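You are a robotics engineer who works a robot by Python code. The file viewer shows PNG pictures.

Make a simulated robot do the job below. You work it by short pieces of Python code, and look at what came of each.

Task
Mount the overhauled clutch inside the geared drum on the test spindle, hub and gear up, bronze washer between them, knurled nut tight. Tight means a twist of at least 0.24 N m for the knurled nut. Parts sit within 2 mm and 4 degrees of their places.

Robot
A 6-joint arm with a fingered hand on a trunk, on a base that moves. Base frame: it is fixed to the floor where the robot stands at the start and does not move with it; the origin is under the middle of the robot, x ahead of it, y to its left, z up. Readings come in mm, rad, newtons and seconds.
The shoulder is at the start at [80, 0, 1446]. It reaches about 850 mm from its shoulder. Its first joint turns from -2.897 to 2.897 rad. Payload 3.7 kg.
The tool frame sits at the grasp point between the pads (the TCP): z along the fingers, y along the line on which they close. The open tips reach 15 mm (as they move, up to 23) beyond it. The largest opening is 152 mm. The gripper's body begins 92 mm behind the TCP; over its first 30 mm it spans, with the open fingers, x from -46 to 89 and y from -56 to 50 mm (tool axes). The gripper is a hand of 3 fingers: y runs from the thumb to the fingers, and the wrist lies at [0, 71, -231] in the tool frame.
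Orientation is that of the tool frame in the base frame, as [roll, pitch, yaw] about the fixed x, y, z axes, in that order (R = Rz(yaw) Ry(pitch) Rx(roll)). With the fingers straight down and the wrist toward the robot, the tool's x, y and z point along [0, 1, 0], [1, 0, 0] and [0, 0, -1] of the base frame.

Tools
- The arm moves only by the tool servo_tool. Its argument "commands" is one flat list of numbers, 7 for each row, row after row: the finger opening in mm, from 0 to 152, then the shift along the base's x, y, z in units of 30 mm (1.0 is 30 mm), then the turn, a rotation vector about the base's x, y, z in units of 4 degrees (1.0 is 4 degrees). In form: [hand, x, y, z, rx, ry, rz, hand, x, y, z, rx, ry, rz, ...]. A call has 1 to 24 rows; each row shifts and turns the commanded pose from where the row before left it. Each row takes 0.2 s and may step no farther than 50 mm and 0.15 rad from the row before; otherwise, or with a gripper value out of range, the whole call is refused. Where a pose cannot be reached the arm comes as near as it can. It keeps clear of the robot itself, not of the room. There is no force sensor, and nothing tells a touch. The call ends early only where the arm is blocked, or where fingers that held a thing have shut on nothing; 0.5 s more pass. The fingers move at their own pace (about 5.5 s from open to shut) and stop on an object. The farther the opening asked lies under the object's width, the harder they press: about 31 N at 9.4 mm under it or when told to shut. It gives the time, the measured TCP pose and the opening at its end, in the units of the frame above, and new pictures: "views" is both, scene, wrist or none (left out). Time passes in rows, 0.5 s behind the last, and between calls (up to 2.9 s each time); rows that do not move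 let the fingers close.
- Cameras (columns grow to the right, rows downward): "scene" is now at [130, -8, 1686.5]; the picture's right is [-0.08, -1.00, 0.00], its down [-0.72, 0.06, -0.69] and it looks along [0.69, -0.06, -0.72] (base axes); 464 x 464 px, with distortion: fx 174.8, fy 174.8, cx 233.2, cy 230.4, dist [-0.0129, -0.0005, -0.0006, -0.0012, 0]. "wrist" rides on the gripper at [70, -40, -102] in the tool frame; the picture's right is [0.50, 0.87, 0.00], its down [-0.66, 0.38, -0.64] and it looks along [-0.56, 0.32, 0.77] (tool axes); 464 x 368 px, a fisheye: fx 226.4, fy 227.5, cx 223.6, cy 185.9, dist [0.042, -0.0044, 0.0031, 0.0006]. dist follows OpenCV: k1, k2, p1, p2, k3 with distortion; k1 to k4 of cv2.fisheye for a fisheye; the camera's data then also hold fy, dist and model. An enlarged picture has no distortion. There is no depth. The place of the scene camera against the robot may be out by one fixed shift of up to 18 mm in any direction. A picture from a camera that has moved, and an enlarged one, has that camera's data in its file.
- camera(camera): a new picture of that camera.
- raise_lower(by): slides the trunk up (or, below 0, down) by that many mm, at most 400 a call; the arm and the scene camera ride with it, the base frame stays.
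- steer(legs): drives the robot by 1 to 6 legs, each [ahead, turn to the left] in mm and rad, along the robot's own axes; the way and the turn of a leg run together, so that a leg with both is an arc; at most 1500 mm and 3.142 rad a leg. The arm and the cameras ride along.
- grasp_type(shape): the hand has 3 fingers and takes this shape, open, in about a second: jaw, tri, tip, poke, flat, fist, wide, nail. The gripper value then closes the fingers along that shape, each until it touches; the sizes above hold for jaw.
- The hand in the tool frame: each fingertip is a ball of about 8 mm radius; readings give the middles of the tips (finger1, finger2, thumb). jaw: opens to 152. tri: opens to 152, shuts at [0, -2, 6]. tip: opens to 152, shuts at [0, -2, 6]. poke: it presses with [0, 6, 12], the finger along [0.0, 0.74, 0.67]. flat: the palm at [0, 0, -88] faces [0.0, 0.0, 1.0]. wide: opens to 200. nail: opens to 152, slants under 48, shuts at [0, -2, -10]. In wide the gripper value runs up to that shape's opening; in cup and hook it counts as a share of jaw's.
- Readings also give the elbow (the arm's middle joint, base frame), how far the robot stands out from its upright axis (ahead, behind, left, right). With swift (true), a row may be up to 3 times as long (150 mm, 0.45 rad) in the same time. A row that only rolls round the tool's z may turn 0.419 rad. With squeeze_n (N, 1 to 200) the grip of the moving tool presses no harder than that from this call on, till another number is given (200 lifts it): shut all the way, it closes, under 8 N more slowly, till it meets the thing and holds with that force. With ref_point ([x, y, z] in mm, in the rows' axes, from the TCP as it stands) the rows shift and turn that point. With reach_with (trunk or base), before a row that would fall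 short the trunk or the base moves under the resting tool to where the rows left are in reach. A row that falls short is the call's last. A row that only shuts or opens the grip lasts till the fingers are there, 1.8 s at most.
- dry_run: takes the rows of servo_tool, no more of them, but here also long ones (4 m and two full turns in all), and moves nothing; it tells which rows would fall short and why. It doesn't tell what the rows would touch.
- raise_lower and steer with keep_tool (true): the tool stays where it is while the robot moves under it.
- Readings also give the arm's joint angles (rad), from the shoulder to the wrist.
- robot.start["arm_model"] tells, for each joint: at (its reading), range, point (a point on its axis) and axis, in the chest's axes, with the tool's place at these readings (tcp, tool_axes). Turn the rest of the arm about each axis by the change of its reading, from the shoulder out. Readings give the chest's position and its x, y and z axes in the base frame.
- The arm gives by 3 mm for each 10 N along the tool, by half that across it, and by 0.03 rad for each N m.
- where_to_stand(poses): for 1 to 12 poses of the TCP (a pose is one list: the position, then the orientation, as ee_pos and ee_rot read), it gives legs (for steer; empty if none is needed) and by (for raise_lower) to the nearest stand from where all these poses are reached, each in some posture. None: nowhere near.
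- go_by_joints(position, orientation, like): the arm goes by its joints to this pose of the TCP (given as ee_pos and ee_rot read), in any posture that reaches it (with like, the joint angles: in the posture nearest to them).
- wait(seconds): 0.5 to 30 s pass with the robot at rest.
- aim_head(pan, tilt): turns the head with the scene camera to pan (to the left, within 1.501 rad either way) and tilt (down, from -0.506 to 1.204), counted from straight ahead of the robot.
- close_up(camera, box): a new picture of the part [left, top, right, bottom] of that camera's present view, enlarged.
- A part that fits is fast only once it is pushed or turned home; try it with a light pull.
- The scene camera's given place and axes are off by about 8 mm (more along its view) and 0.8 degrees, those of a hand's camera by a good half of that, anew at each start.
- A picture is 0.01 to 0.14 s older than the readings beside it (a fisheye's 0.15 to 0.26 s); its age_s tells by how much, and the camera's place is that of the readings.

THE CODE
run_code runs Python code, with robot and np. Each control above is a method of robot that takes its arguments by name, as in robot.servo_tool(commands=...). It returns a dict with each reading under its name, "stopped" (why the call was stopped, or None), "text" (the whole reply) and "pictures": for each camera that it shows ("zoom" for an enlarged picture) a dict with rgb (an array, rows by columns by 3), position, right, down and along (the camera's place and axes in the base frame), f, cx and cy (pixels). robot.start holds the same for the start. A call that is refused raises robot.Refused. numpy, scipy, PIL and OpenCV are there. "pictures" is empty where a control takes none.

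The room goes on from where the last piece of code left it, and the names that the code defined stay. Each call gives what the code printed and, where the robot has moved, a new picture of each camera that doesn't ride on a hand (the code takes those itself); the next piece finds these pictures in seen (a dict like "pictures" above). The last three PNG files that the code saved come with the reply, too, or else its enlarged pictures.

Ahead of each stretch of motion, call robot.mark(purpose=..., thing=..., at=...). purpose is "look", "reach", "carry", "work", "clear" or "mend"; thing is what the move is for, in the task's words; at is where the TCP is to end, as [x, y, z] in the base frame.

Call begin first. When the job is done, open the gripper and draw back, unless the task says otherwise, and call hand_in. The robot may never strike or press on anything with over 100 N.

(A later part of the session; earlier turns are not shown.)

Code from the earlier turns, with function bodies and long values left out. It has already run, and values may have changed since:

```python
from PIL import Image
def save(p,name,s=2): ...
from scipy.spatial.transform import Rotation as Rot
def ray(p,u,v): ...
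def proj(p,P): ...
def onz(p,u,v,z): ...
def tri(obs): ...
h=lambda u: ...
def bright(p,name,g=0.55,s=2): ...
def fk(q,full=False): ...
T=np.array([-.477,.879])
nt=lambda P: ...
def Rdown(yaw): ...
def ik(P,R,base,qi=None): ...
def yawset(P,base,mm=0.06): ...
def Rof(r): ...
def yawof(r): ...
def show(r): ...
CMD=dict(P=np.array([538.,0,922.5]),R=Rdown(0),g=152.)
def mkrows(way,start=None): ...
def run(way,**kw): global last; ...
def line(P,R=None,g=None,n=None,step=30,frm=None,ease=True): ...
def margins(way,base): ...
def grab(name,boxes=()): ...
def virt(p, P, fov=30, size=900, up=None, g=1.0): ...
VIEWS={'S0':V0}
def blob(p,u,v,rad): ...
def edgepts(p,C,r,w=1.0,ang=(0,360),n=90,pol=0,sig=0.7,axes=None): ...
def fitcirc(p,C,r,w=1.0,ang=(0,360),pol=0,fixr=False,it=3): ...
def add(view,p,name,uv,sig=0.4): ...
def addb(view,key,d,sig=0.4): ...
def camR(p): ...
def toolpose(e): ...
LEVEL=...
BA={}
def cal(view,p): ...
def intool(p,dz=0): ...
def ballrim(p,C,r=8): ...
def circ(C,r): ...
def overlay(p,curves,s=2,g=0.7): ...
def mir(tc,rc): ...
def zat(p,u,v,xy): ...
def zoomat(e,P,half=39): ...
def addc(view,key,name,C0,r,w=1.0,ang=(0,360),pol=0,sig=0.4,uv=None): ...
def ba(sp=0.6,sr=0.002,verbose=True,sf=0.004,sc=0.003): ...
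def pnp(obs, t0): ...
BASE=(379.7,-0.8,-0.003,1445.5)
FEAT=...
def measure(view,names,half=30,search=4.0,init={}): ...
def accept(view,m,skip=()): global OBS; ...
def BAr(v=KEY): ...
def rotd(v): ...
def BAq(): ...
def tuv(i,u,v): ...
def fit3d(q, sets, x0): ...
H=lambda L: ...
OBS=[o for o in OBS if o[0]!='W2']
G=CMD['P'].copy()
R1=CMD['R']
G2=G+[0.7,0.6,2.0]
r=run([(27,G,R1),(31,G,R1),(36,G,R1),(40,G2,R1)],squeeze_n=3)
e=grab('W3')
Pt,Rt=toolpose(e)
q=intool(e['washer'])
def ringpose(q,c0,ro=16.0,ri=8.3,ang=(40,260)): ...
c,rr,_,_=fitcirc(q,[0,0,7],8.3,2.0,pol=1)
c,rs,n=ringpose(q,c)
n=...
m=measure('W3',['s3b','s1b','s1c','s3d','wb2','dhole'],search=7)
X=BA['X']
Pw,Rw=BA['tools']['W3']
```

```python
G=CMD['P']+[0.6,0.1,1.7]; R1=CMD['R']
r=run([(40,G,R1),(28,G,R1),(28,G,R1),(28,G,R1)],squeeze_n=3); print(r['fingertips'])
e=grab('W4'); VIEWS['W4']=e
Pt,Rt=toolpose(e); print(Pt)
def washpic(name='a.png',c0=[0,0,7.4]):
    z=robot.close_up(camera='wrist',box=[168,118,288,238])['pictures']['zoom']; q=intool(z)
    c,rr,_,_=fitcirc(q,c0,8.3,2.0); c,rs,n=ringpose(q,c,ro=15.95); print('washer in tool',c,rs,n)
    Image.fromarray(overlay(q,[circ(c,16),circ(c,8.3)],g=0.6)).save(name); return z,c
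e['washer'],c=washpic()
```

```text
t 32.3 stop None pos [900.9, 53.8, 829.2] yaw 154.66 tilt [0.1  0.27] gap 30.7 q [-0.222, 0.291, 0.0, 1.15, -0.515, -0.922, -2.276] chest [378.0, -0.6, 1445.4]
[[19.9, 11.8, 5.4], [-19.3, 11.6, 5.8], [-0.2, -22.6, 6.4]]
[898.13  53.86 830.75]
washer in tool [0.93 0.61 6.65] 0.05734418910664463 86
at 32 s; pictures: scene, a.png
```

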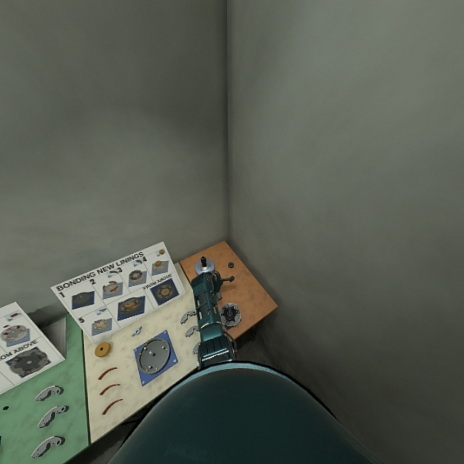

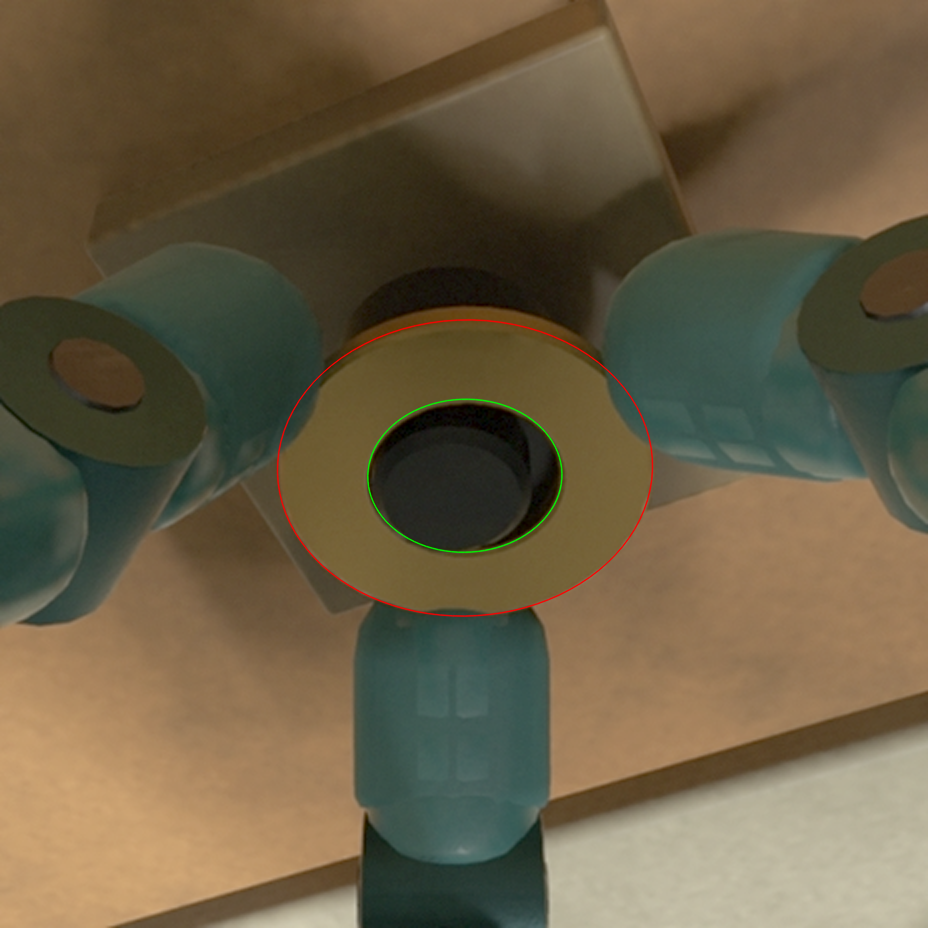

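```python
del VIEWS['W4']
G=CMD['P'].copy(); R1=CMD['R']
robot.mark(purpose='carry',thing='bronze washer',at=[786.4,-20.5,877])
r=run([(28,G+[0,0,z],R1) for z in (5,13,22)]); print(r['fingertips'])
z,c=washpic(c0=[0.5,0.8,7])
```

```text
t 33.4 stop None pos [899.4, 54.0, 852.0] yaw 154.78 tilt [-0.01  0.19] gap 30.7 q [-0.223, 0.274, 0.0, 1.264, -0.483, -1.007, -2.332] chest [377.8, -0.6, 1445.4]
[[20.7, 12.2, 5.3], [-19.3, 11.6, 5.8], [-0.2, -22.6, 6.4]]
washer in tool [1.02 0.69 6.73] 0.0628103646912086 90
at 33 s; pictures: scene, a.png
```

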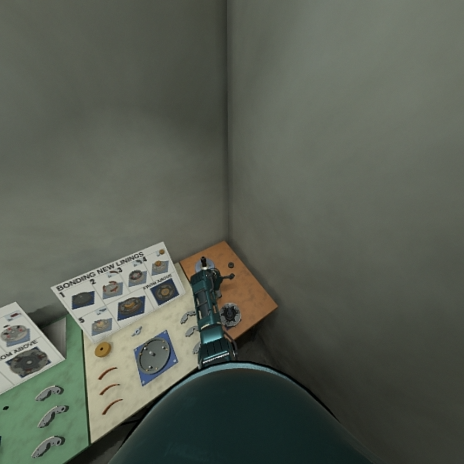

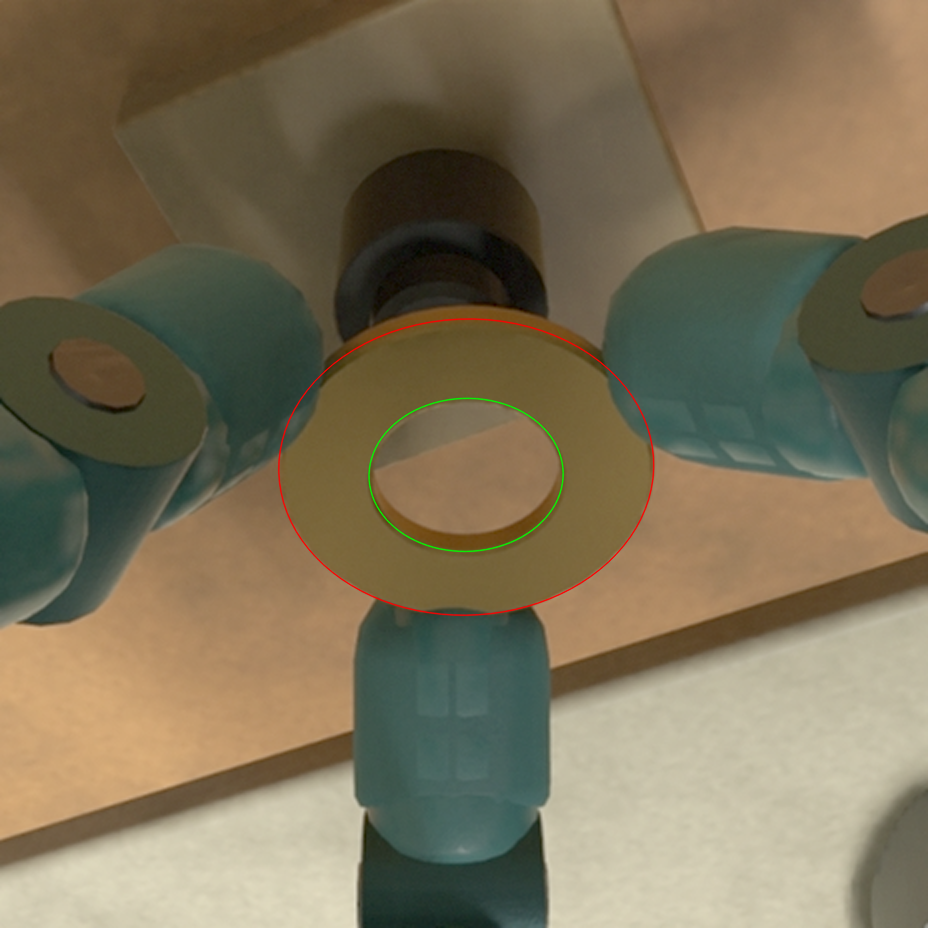

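```python
P0=CMD['P'].copy(); Hov=np.array([787.5,-18.8,986]); way=[]
for a,z in [(0.01,866),(0.04,892),(0.1,922),(0.2,952),(0.35,978),(0.55,993),(0.75,997),(0.9,995),(0.98,991),(1,986)]:
    way.append((28,np.r_[P0[:2]+a*(Hov-P0)[:2],z],R1))
print(margins(way,BASE))
r=run(way); print(r['fingertips'])
e=grab('W5'); VIEWS['W5']=e; save(e['w'],'b.png')
e['washer'],c=washpic(c0=[1,0.7,6.7])
m=measure('W5',['nut','dtop','wb2','s1b','s1c','s3d','wpin','dhole'],search=6)
```

```text
[0.64 0.58 0.52 0.46 0.4  0.34 0.3  0.27 0.26 0.26]
t 35.8 stop None pos [789.5, -18.4, 985.4] yaw 154.78 tilt [-0.01  0.19] gap 30.7 q [-0.044, -0.023, 0.0, 2.168, -0.3, -1.506, -2.74] chest [377.9, -0.7, 1445.4]
[[20.7, 12.2, 5.3], [-19.3, 11.6, 5.8], [-0.2, -22.6, 6.4]]
washer in tool [1.15 0.67 6.56] 0.040075443444028025 88
at 36 s; pictures: scene, b.png, a.png, m.png
```

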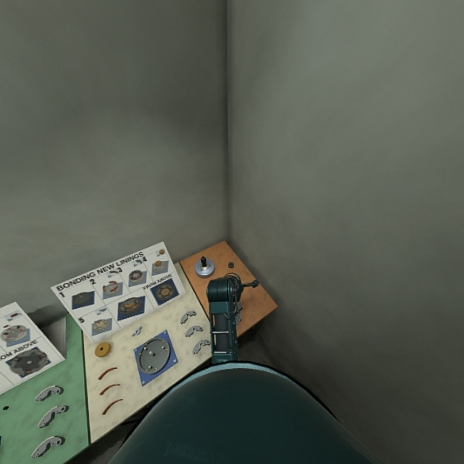

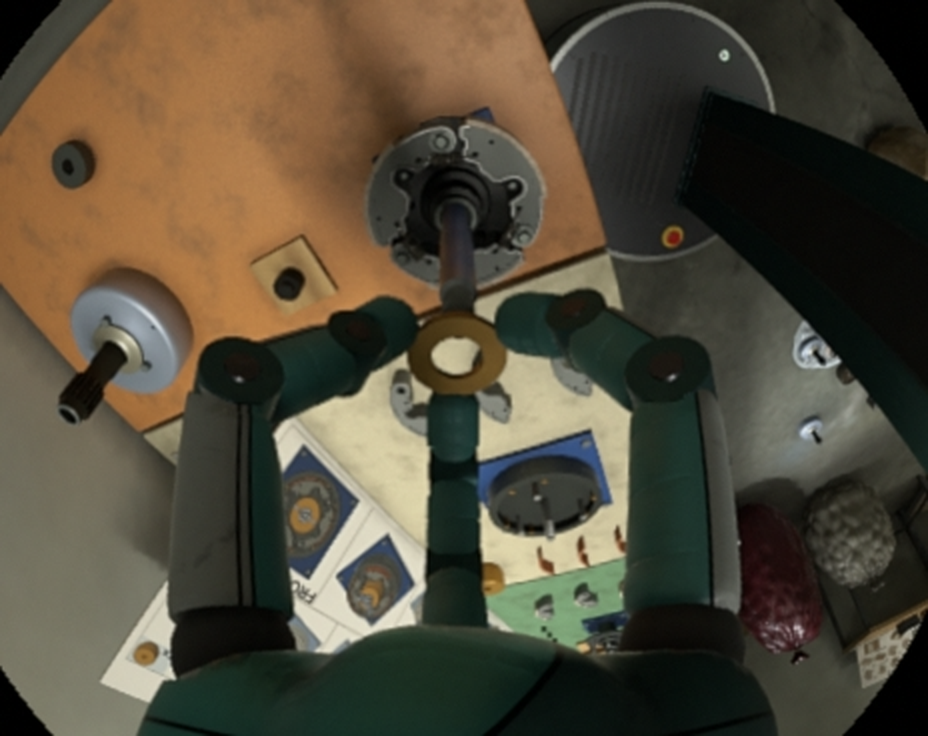

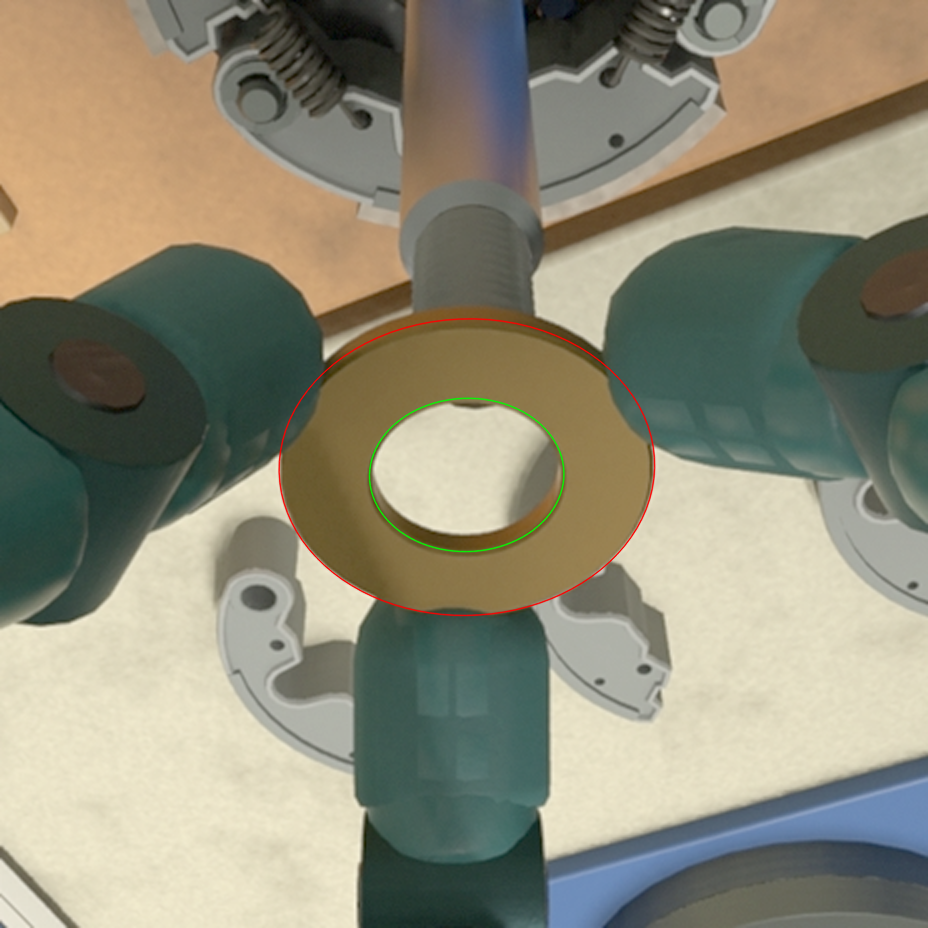

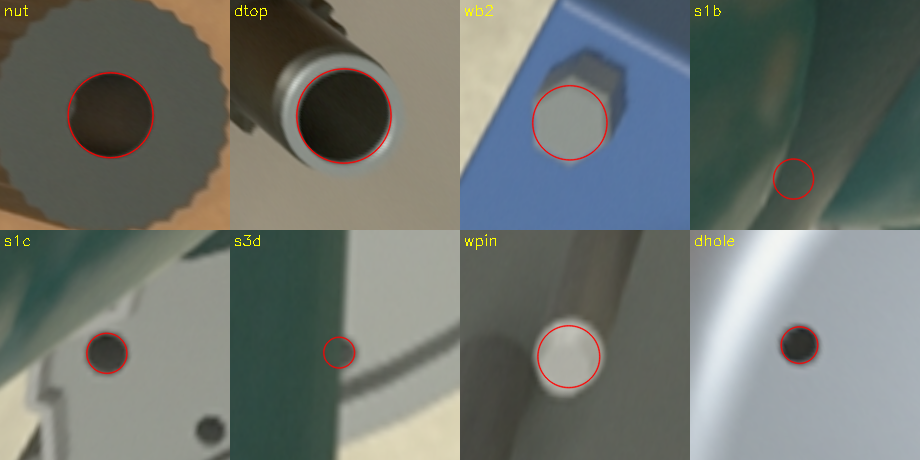

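```python
accept('W5',m,skip=('s1b','s3d'))
m=measure('W5',['s3b','s2c','s2d'],search=3); accept('W5',m); BAq(); X=BA['X']
Pw,Rw=BA['tools']['W5']; cw=Pw+Rw@c; print('washer',cw,'spindle',X['top'],'rot err',np.degrees(Rot.from_matrix(Rw@Rdown(155).T).as_rotvec()),Pw-CMD['P'])
q=cal('W5',e['washer']); S=X['top']
print(fitcirc(q,S-[0,0,21.9],7.45,0.8,ang=(170,370),fixr=True))
Image.fromarray(overlay(q,[circ(S,5),circ(S-[0,0,21.9],7.45),circ([cw[0],cw[1],S[2]-21.9],8.0)],g=0.6)).save('a.png')
```

```text
cost 132.23376032839968 img 37.10971284828487 dof 248
ext [ 7.06 -5.76 -2.98  3.03  2.68  8.24] sd [0.68 0.41 1.   1.05 1.06 2.22] tc [  76.01  -45.36 -105.69] f 5.1770946690143885e-06 0.009999886893958036
W5 [ 0.61  0.09 -0.16 -1.6  -0.16  0.9 ] [788.71 -19.51 986.32] ee [ 1.41  1.2  -1.08 -2.94  2.24  0.3 ]
top [786.39 -20.49 963.16] [0.35 0.53 1.05]
washer [787.63 -20.23 979.76] spindle [786.39 -20.49 963.16] rot err [ 0.27 -0.13 -0.19] [ 1.21 -0.71  0.32]
(array([786.57, -20.56, 941.26]), 7.45, 0.03386803793117332, 90)
at 36 s; pictures: m.png, a.png
```

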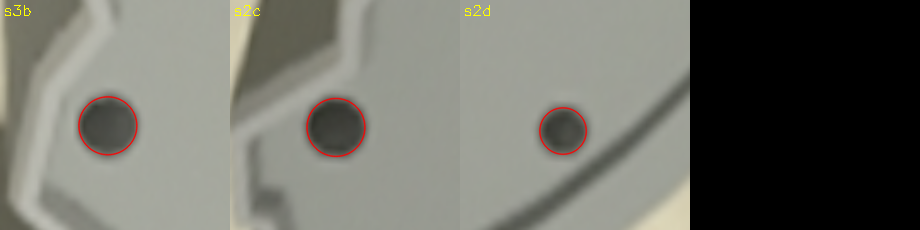

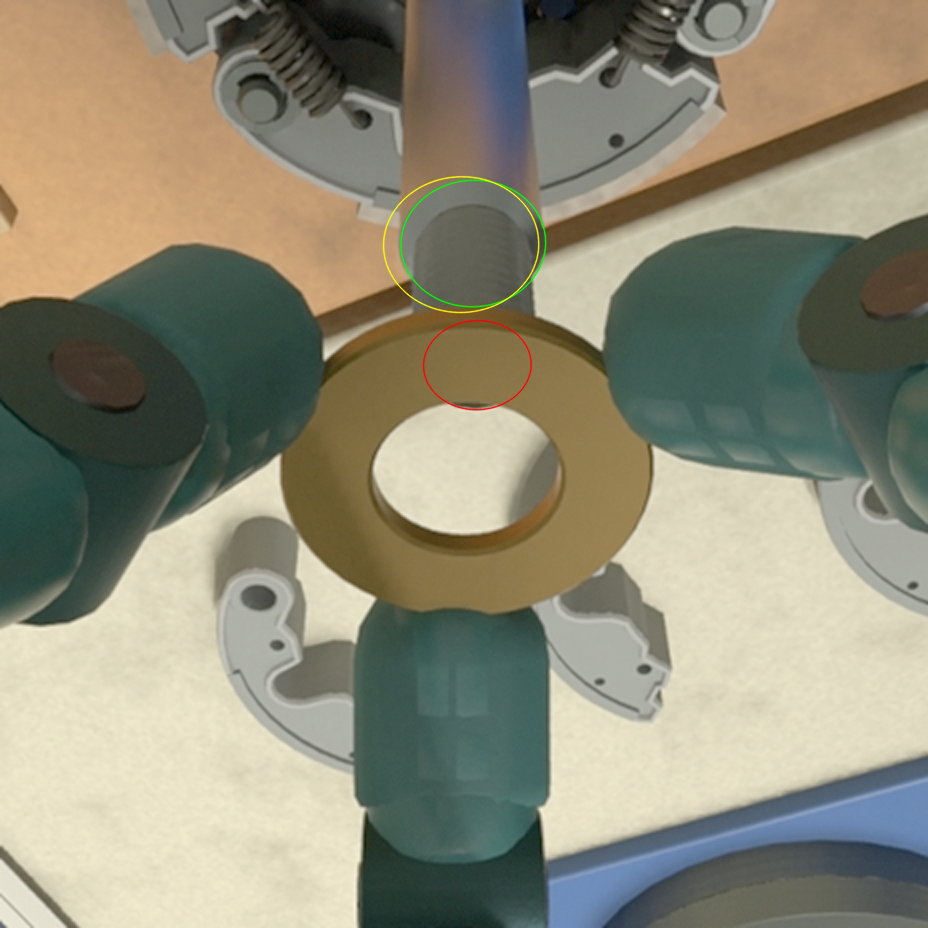

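```python
P0=CMD['P'].copy(); d=np.array([-1.1,-0.3,0])
r=run([(28,P0+d+[0,0,-z],R1) for z in (6,14,22,28)])
e=grab('W6'); VIEWS['W6']=e
e['washer']=robot.close_up(camera='wrist',box=[183,138,273,228])['pictures']['zoom']; q=intool(e['washer'])
cw_,rs,n=ringpose(q,c,ro=15.95,ang=(170,260)); print(cw_,rs, fitcirc(q,c,15.95,0.6,ang=(30,260)))
tp,rr,rs,n=fitcirc(q,[c[0],c[1],-6.5],5.0,1.5,ang=(40,260)); print(tp,rr,rs,n)
Image.fromarray(overlay(q,[circ(c,16),circ(tp,rr)],g=0.6)).save('a.png')
m=measure('W6',['nut','dtop','wb2','s1c','s2c','s2d','s3b','dhole'],search=6)
```

```text
t 36.9 stop None pos [788.2, -20.0, 958.0] yaw 154.61 tilt [0.04 0.17] gap 30.7 q [-0.038, -0.058, 0.0, 2.091, -0.302, -1.4, -2.71] chest [378.0, -0.6, 1445.4]
[0.62 0.88 7.27] 0.016794180329882558 (array([1.15, 0.65, 6.56]), np.float64(15.928927998364061), 0.030107386756546006, 89)
[ 2.  -0.2 -6.5] 4.942600083264496 0.05439959010129769 88
at 37 s; pictures: scene, a.png, m.png
```

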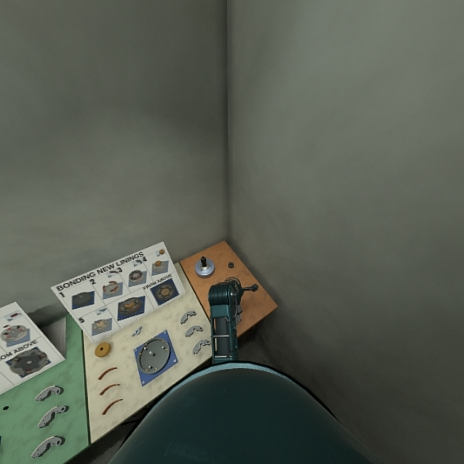

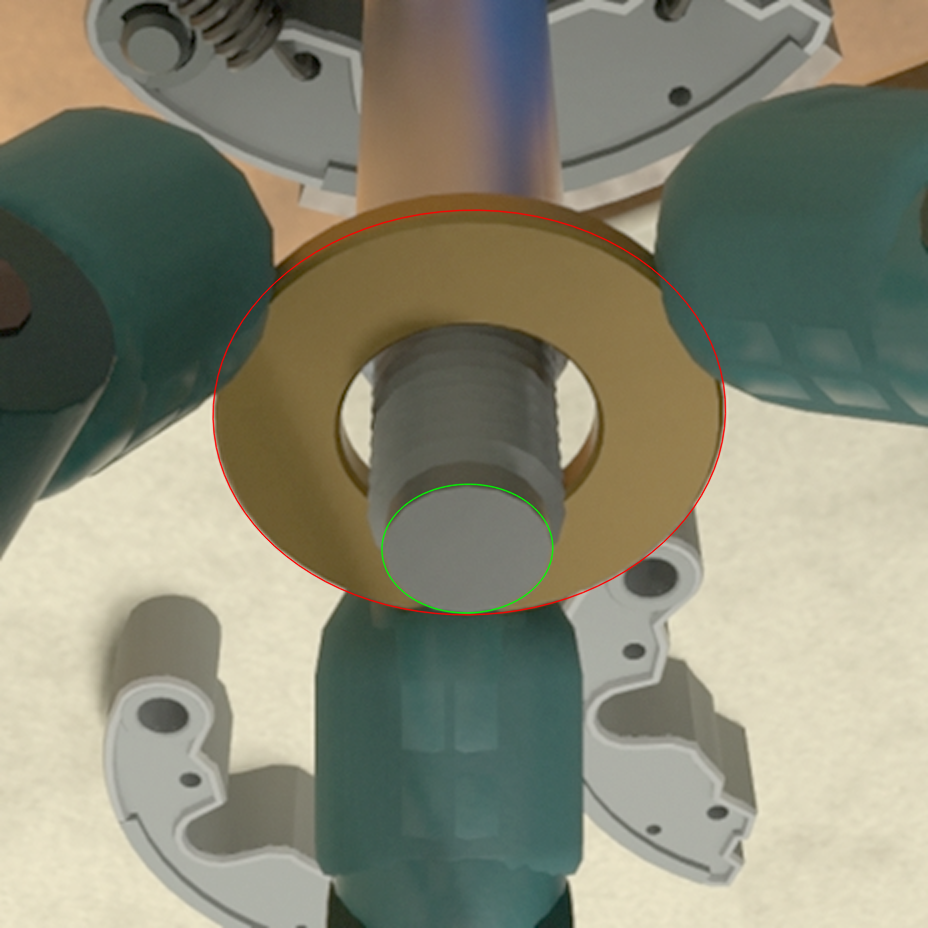

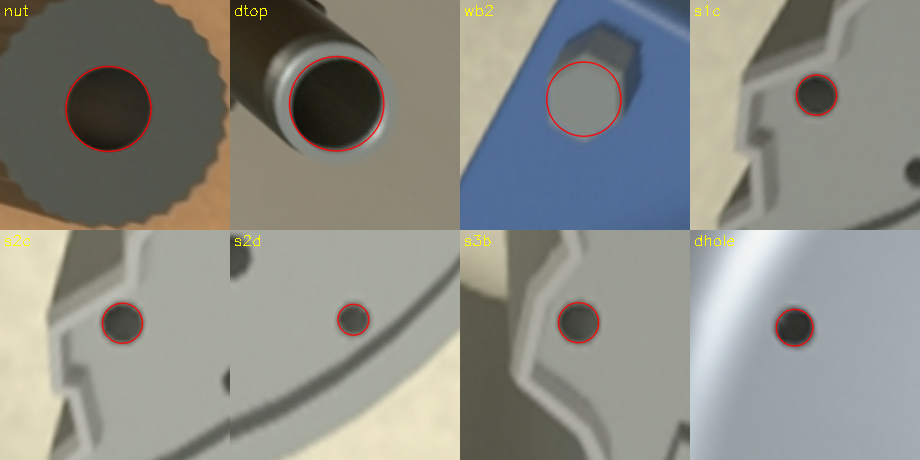

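```python
accept('W6',m); add('W6',e['washer'],'top',proj(q,tp)[0],0.5); BAq(); X=BA['X']
Pw,Rw=BA['tools']['W6']; cw=Pw+Rw@c; print('washer',cw,'spindle',X['top'],Pw-CMD['P'])
d=(X['top']-cw)*[1,1,0]; print(d)
if np.linalg.norm(d)<1.0:
    P0=CMD['P'].copy(); tot=Pw[2]-876.3
    r=run([(28,P0+d*0.8+[0,0,-z],R1) for z in (4,9,16,28,44,59,71,tot-3,tot)])
    e=grab('W7'); save(e['w'],'b.png'); z,c2=washpic(c0=c)
```

```text
cost 142.83817195694365 img 39.373601528449164 dof 272
ext [ 6.98 -5.73 -2.98  3.13  2.83  8.11] sd [0.67 0.4  1.   1.02 1.03 2.19] tc [  75.93  -45.33 -105.69] f 1.5835727249680934e-06 0.009999882797253794
W6 [-0.06  0.69  1.2  -0.84  0.87  0.09] [787.39 -21.09 959.33] ee [ 0.75  1.78 -0.13 -1.58  1.98 -2.76]
top [786.44 -20.46 962.99] [0.34 0.53 1.04]
washer [786.31 -21.81 952.76] spindle [786.44 -20.46 962.99] [ 0.99 -1.99  1.33]
[0.13 1.35 0.  ]
at 37 s; pictures: none, as the robot has not moved
```

```python
P0=CMD['P'].copy(); tot=P0[2]-876.0; d=np.array([0.15,1.0,0])
r=run([(28,P0+d+[0,0,-z],R1) for z in (3,7,12,20,33,48,62,73,tot-3,tot)])
e=grab('W7'); save(e['w'],'b.png'); z,c2=washpic(c0=c); print(r['fingertips'])
```

```text
t 39.4 stop None pos [788.4, -19.9, 874.9] yaw 154.61 tilt [0.04 0.17] gap 29.0 q [-0.045, -0.099, 0.0, 1.817, -0.339, -1.1, -2.601] chest [378.0, -0.6, 1445.4]
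washer in tool [0.34 1.06 7.27] 0.09555830725088743 88
[[20.5, 12.7, 6.0], [-19.3, 11.6, 5.8], [-0.2, -22.6, 6.4]]
at 39 s; pictures: scene, b.png, a.png
```

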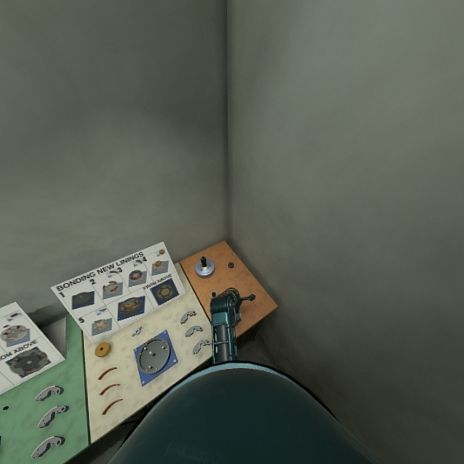

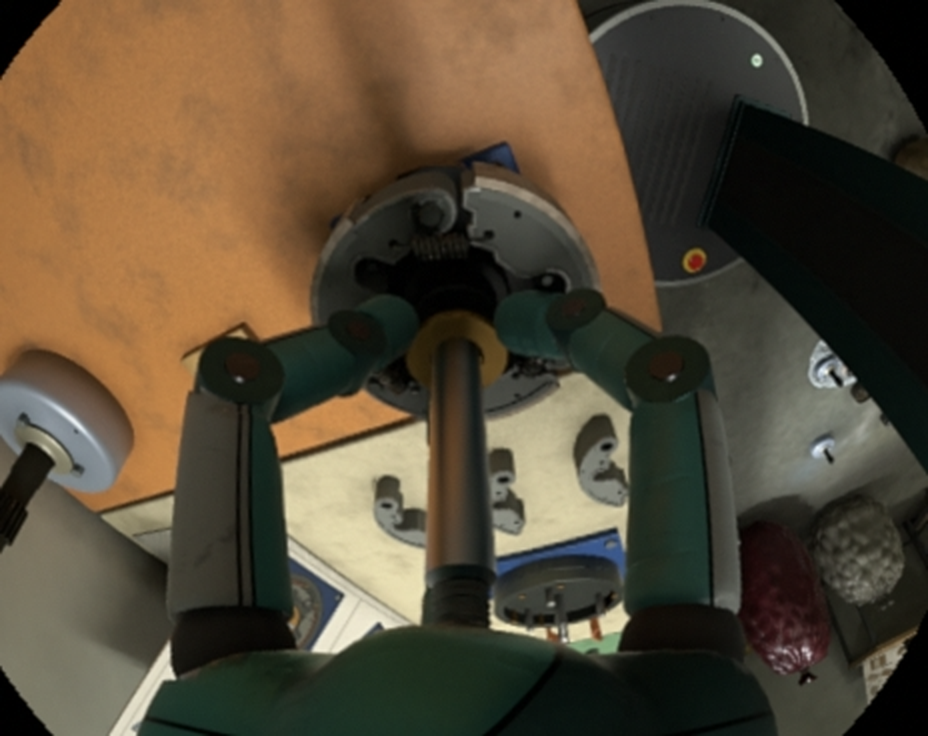

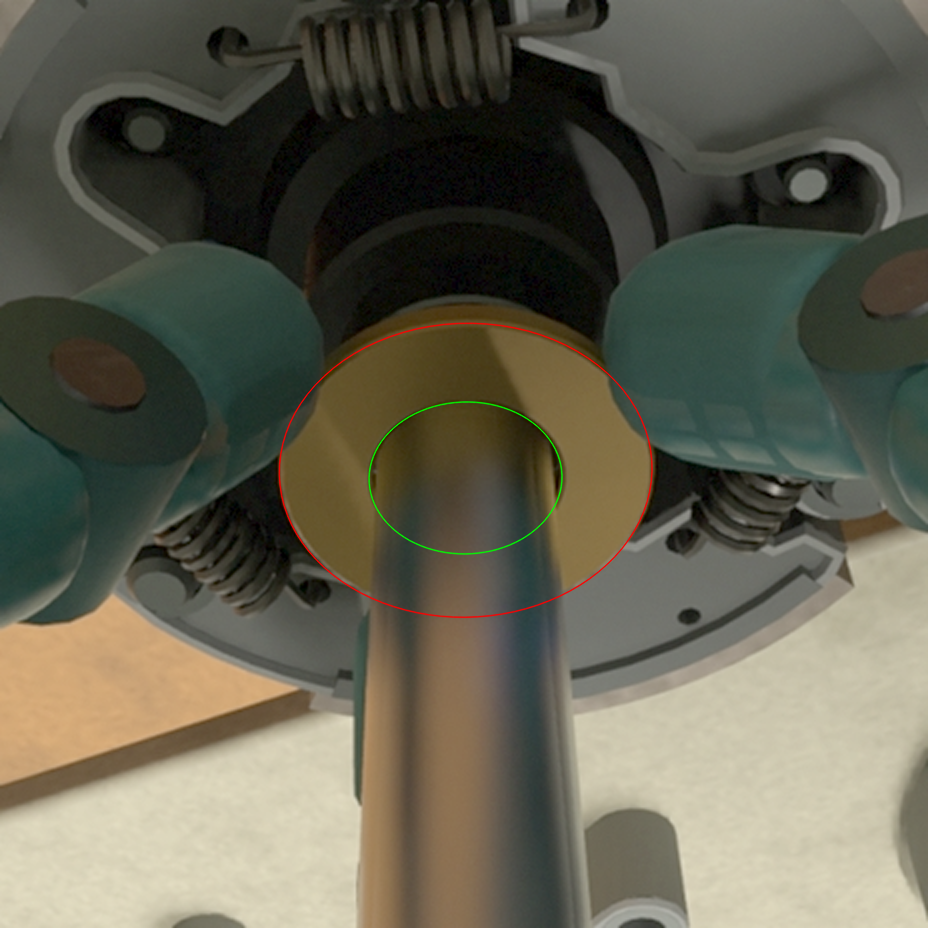

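```python
P0=CMD['P'].copy()
robot.mark(purpose='clear',thing='bronze washer',at=[787,-20,995])
r=run([(46,P0,R1),(46,P0+[0,0,8],R1),(46,P0+[0,0,24],R1)])
e=grab('W8'); VIEWS['W8']=e; e['washer']=zoomat(e,[786.4,-20.5,861],50)
m=measure('W8',['nut','dtop','wb2','s1c','s1b','s2c','s3b','dhole'],search=6)
bright(e['washer'],'a.png',g=0.7)
X=BA['X']; print(X['dtop'],X['nut'])
for cz in (1320,1345,1370,1445,1475):
    b=BASE[:3]+(cz,); print(cz,{k:yawset(P,b,0.1) for k,P in dict(dr=(1058.5,103.4,903),dr2=(1058.5,103.4,1045),drH=(786,-20,1086),seat=(786,-20,935),nut=(1072,-46,813)).items()})
```

```text
t 41.2 stop None pos [787.4, -19.1, 898.5] yaw 154.61 tilt [0.16 0.12] gap 45.0 q [-0.045, -0.098, 0.0, 1.904, -0.326, -1.183, -2.632] chest [377.9, -0.6, 1445.4]
Traceback (most recent call last):
  File "code54", line 6, in <module>
    m=measure('W8',['nut','dtop','wb2','s1c','s1b','s2c','s3b','dhole'],search=6)
  File "code28", line 20, in measure
    if k[0]=='c': C,rr,_,_=fitcirc(q,C,rad,0.7,pol=k[2])
                           ~~~~~~~^^^^^^^^^^^^^^^^^^^^^^
  File "code16", line 35, in fitcirc
    s=least_squares(f,[C[0],C[1],r],loss='soft_l1',f_scale=0.05); C[:2]=s.x[:2]
  File "code16", line 34, in <lambda>
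    f=lambda x:np.hypot(E[:,0]-x[0],E[:,1]-x[1])-(r if fixr else x[2])
                        ~^^^^^
IndexError: too many indices for array: array is 1-dimensional, but 2 were indexed
at 41 s; pictures: scene, 192_zoom.png, 193_zoom.png
```

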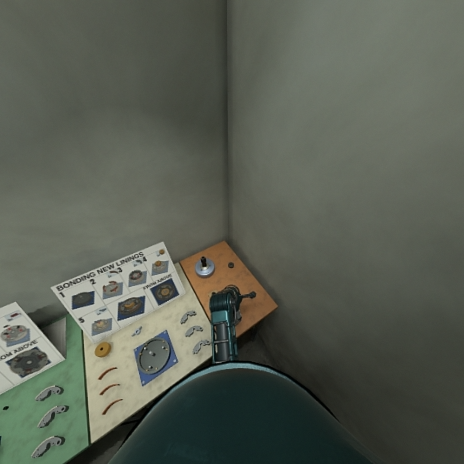

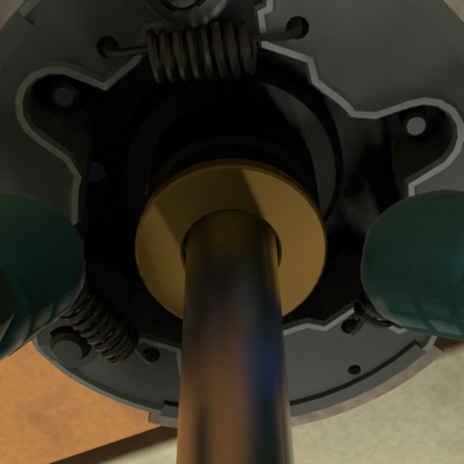

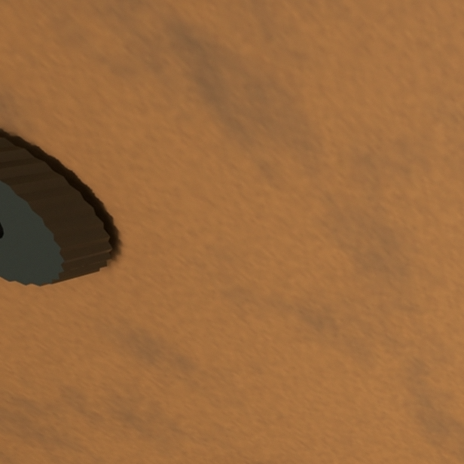

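```python
m=measure('W8',['wb2','s1c','s1b','s2c','s3b','dhole'],search=6); accept('W8',m); BAq(); X=BA['X']
q=cal('W8',e['washer'])
for z in (860.5,861.5,862.5): print(fitcirc(q,[786.4,-20.5,z],15.95,1.0,ang=(130,410)))
print(X['dtop'],X['nut'])
for cz in (1320,1345,1370,1445,1475):
    b=BASE[:3]+(cz,); print(cz,{k:yawset(P,b,0.1) for k,P in dict(dr=(1058.5,103.4,903),dr2=(1058.5,103.4,1045),drH=(786,-20,1086),seat=(786,-20,935),nut=(1072,-46,813)).items()})
pb=cal('B2',VIEWS['B2']['w']);pc=cal('B1',VIEWS['B1']['w']);pd=cal('W5',VIEWS['W5']['w'])
print('card foot',onz(pb,h(464),h(403),798),onz(pc,h(313),h(401),798))
F=onz(pb,h(464),h(403),798); o,d=ray(pc,h(145),h(661)); t3=np.r_[T,0]; print('card top',o+d*((F-o)@t3)/(d@t3),nt(F),nt(X['dtop']))
```

```text
cost 149.87279403407626 img 40.92378562160568 dof 290
ext [ 6.97 -5.71 -2.98  3.14  2.79  8.07] sd [0.66 0.4  1.   1.01 1.02 2.16] tc [  75.92  -45.31 -105.69] f -1.8419149797562148e-06 0.009999880499860395
W8 [-0.32 -0.03 -1.53 -1.52 -0.8   1.01] [787.67 -19.41 898.19] ee [-0.59  0.28 -1.22 -2.46  1.32 -1.5 ]
top [786.44 -20.43 963.09] [0.33 0.53 1.04]
(array([786.83, -19.64, 860.5 ]), np.float64(15.968783831136975), 0.1255960093803079, 90)
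(array([786.89, -20.25, 861.5 ]), np.float64(15.857346279809715), 0.12723559076711943, 90)
(array([786.96, -20.87, 862.5 ]), np.float64(15.745936971189499), 0.12599048670746704, 90)
[1058.91  103.25  914.79] [1071.92  -47.15  812.85]
1320 {'dr': [[-155, -110], [130, 175]], 'dr2': [[-155, -90], [110, 175]], 'drH': [], 'seat': [[-165, -145], [140, 155]], 'nut': []}
1345 {'dr': [[-155, -120], [140, 175]], 'dr2': [[-155, -90], [110, 175]], 'drH': [], 'seat': [[-165, -130], [125, 160]], 'nut': []}
1370 {'dr': [[-180, -180], [-160, -130], [150, 180]], 'dr2': [[-155, -95], [110, 175]], 'drH': [], 'seat': [[-165, -125], [115, 160]], 'nut': []}
1445 {'dr': [], 'dr2': [[-155, -105], [125, 175]], 'drH': [], 'seat': [[-170, -100], [95, 165]], 'nut': []}
1475 {'dr': [], 'dr2': [[-155, -115], [135, 175]], 'drH': [[-165, -140], [135, 155]], 'seat': [[-170, -95], [85, 165]], 'nut': []}
card foot [923.9  199.57 798.  ] [927.78 199.76 798.  ]
card top [1057.07  271.84 1060.93] (310, -265) (382, -414)
at 41 s; pictures: m.png
```

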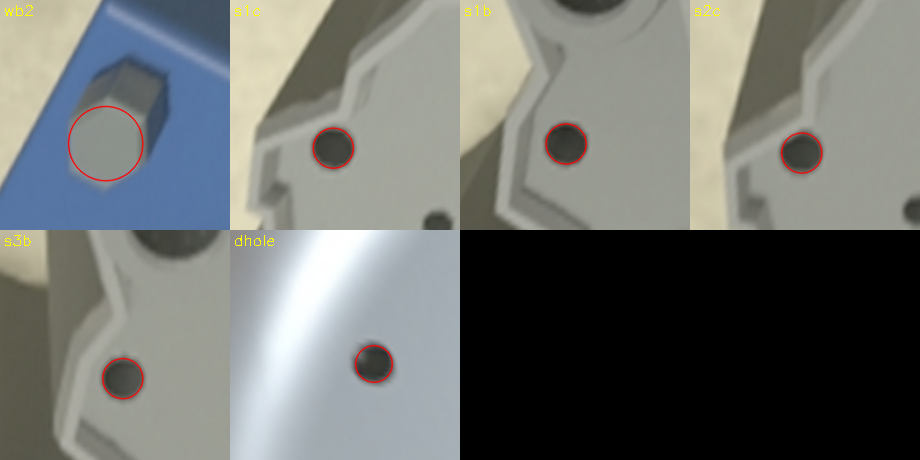

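```python
P0=CMD['P'].copy(); R1=CMD['R']
way1=[(44,np.r_[P0[:2],z],R1) for z in (920,952,984)]
Hov=np.array([1057.8,104.6,1043]); way2=[]
for a,z in [(0.04,1006),(0.14,1022),(0.28,1033),(0.43,1039),(0.58,1042),(0.73,1043),(0.86,1043),(0.95,1043),(1,1043)]:
    way2.append((44,np.r_[P0[:2]+a*(Hov-P0)[:2],z],R1))
print(margins(way1+way2,BASE)); d=robot.dry_run(commands=mkrows(way1+way2)); print(d['text'])
assert 'every row is in reach' in d['text']
robot.mark(purpose='reach',thing='geared drum',at=[1058.5,103.4,904])
r=run(way1+way2)
z0=r['chest position'][2]
r=robot.raise_lower(by=-98); last=r; show(r); CMD['P']=CMD['P']+[0,0,-98]
e=grab('D1'); VIEWS['D1']=e; save(e['w'],'a.png')
e['drum']=zoomat(e,[1058.5,103.4,865],85); bright(e['drum'],'b.png',g=0.7)
```

```text
[0.35 0.31 0.27 0.26 0.27 0.3  0.34 0.38 0.44 0.5  0.55 0.59]
every row is in reach
fingertips at the last pose, as now bent (base frame): [[1034.0, 85.0, 1036.0], [1056.0, 135.0, 1036.0], [1088.0, 90.0, 1036.0]]
t 44.1 stop None pos [1058.5, 104.1, 1042.1] yaw 154.78 tilt [-0.18 -0.04] gap 43.7 q [-0.251, 0.902, 0.0, 0.845, -0.452, -1.21, -2.41] chest [378.2, -0.4, 1445.4]
t 45.8 stop None pos [1059.0, 103.1, 944.4] yaw 154.78 tilt [-0.03  0.01] gap 43.7 q [-0.25, 0.901, 0.0, 0.848, -0.45, -1.208, -2.412] chest [378.3, -0.2, 1347.7]
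at 46 s; pictures: scene, a.png, b.png
```

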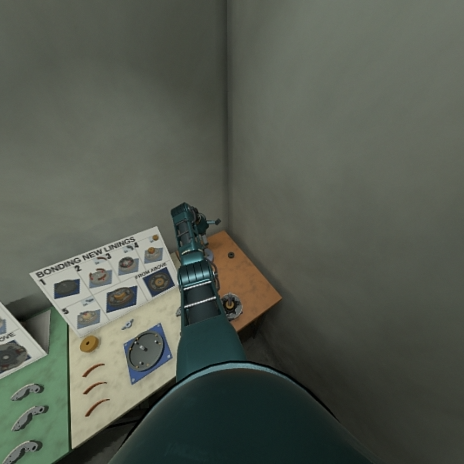

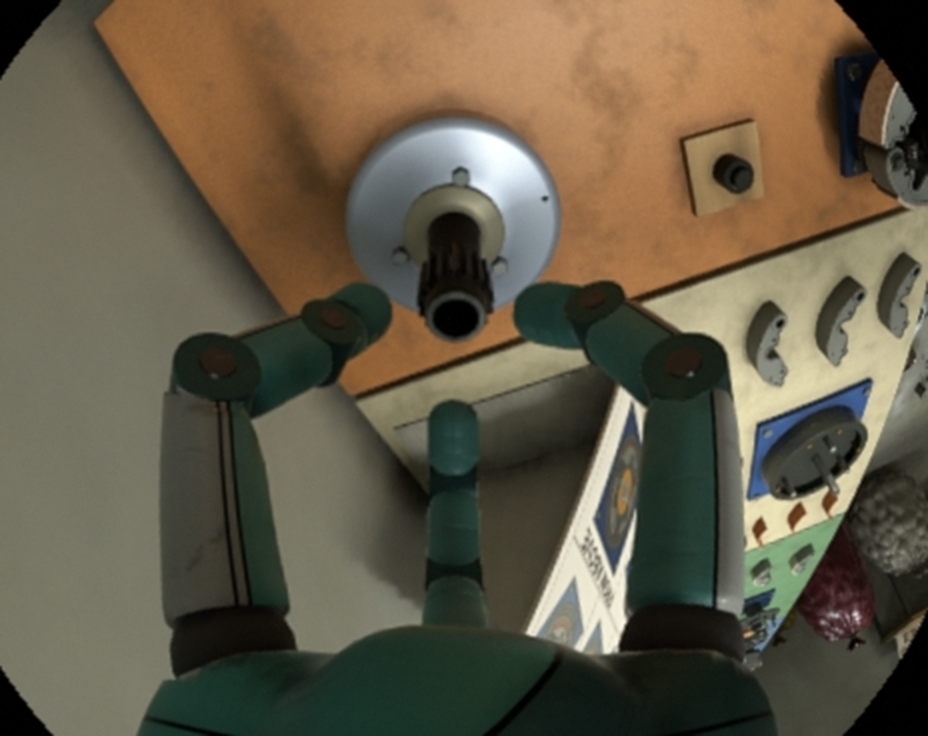

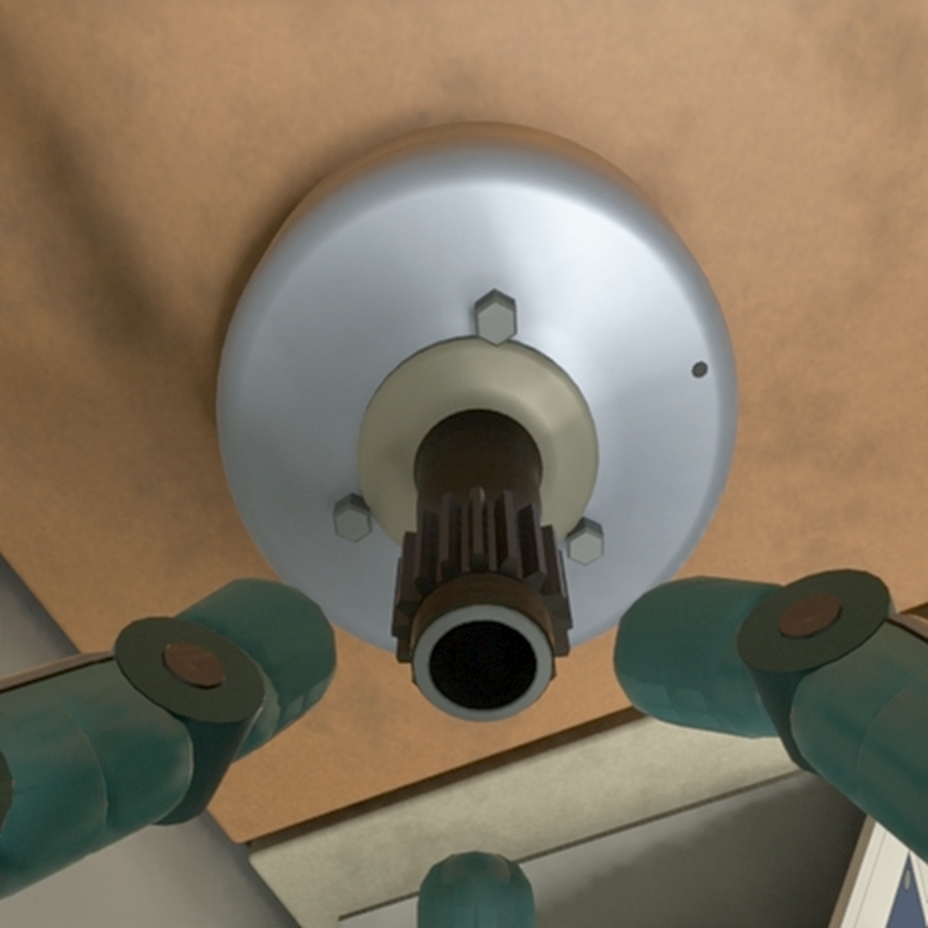

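```python
FEAT['dtop']=('c',8.1,1)
m=measure('D1',['dtop','dhole','wb','wb2','s1c','s1b','s2c','s2b','s3b','s3c','bBR'],search=7); accept('D1',m)
addb('D1','drum',dict(db1=(496,324,0),db2=(586,548,0),db3=(351,524,0)))
addb('B2','drum',dict(db1=(548,373,0),db2=(715,554,0)))
add('D1',e['drum'],'dtop',(h(482.5),h(665)),1.0) if False else None
addb('A90',VIEWS['A90']['z'][0],{})
add('C1',VIEWS['C1']['drum'],'db1',(499-464,665-464),1.5); add('C1',VIEWS['C1']['drum'],'db2',(641-464,767-464),1.5)
LEVEL.append(('db1','db2'))
BAq(); X=BA['X']; Pw,Rw=BA['tools']['D1']
q=cal('D1',e['drum']); db3=onz(q,h(351),h(524),X['db1'][2])
print(X['dtop'],X['dhole'],X['db1'],X['db2'],db3,(X['db1']+X['db2']+db3)/3)
print('tool',Pw,'rot err',np.degrees(Rot.from_matrix(Rw@Rdown(155).T).as_rotvec()),Pw-CMD['P'])
D=X['dtop']; print(fitcirc(cal('D1',e['f_dtop']),D,8.1,0.7,pol=1)); print(fitcirc(q,[D[0],D[1],830],56,2,ang=(-30,30),fixr=True),fitcirc(q,[D[0],D[1],830],56,2,ang=(150,210),fixr=True))
```

```text
cost 203.29685566519336 img 79.32732615676919 dof 326
ext [ 6.81 -5.75 -2.97  3.26  2.58  7.25] sd [0.6  0.38 1.   0.98 0.97 1.73] tc [  75.76  -45.35 -105.68] f 2.1900525904058654e-05 0.009999863821234795
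D1 [ 2.02  0.06 -0.49 -2.36 -1.57 -2.79] [1059.1   103.39  944.65] ee [ 1.93 -0.23 -0.74 -1.59  0.06 -1.69]
top [786.47 -20.44 963.1 ] [0.32 0.51 1.04]
big D1 bBR [5.63 0.04]
[1058.03  102.98  915.32] [1014.45   81.36  833.5 ] [1056.88   73.53  841.12] [1032.67  118.39  841.12] [1084.46  116.8   841.12] [1058.    102.91  841.12]
tool [1059.1   103.39  944.65] rot err [-0.03 -0.06 -0.28] [ 1.3  -1.21 -0.35]
(array([1058.02,  102.99,  915.32]), np.float64(8.331465255117214), 0.012612842736801078, 90)
(array([1058.28,  102.03,  830.  ]), 56, 0.06388129393388198, 90) (array([1058.33,  102.42,  830.  ]), 56, 0.07228356645705603, 90)
at 46 s; pictures: m.png
```

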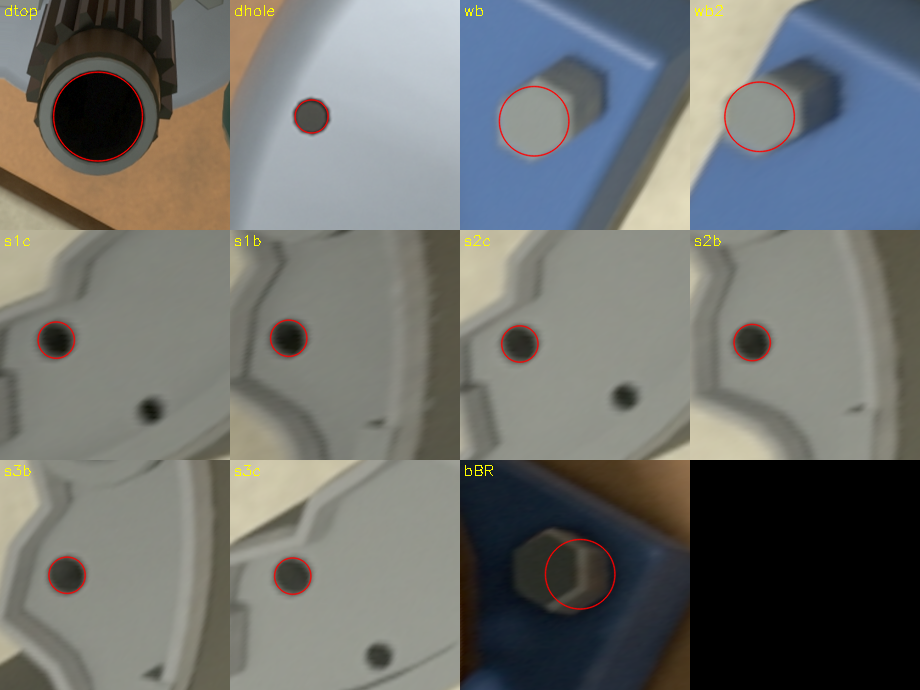

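```python
accept('D1',m,skip=('bBR',))
DR={n:X[n]-X['dtop'] for n in ('dtop','dhole','db1','db2')}; DR['db3']=db3-X['dtop']
P0=CMD['P'].copy(); d=np.array([-1.1,-0.4,0]); G=P0+d+[0,0,-41]
way=[(44,P0+d+[0,0,-10],R1),(42,P0+d+[0,0,-25],R1),(40,P0+d+[0,0,-37],R1),(38,G,R1),(38,G,R1),(14,G,R1),(14,G,R1)]
print(robot.dry_run(commands=mkrows(way))['text'])
r=run(way,squeeze_n=30); print(r['fingertips'])
robot.mark(purpose='carry',thing='geared drum',at=[786.4,-20.4,932])
r=run([(14,G+[0,0,z],R1) for z in (5,15,28)]); print(r['fingertips'])
e=grab('D2'); save(e['w'],'a.png')
e['drum']=robot.close_up(camera='wrist',box=[135,50,315,230])['pictures']['zoom']; bright(e['drum'],'b.png',g=0.7)
```

```text
every row is in reach
fingertips at the last pose, as now bent (base frame): [[1032.0, 86.0, 896.0], [1055.0, 134.0, 896.0], [1085.0, 90.0, 896.0]]
t 48.3 stop None pos [1055.8, 102.3, 900.3] yaw 154.72 tilt [-0.21  0.04] gap 28.2 q [-0.25, 0.892, 0.0, 0.702, -0.483, -1.073, -2.334] chest [379.8, -0.8, 1348.0]
[[15.1, 9.1, 4.8], [-16.9, 9.7, 4.5], [0.5, -20.6, 5.1]]
t 49.5 stop None pos [1057.3, 103.9, 931.6] yaw 154.78 tilt [-0.18 -0.04] gap 28.3 q [-0.25, 0.887, 0.0, 0.833, -0.456, -1.185, -2.398] chest [381.1, 0.3, 1347.7]
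[[15.1, 9.1, 4.8], [-16.9, 9.7, 4.5], [0.5, -20.6, 5.1]]
at 49 s; pictures: scene, a.png, b.png
```

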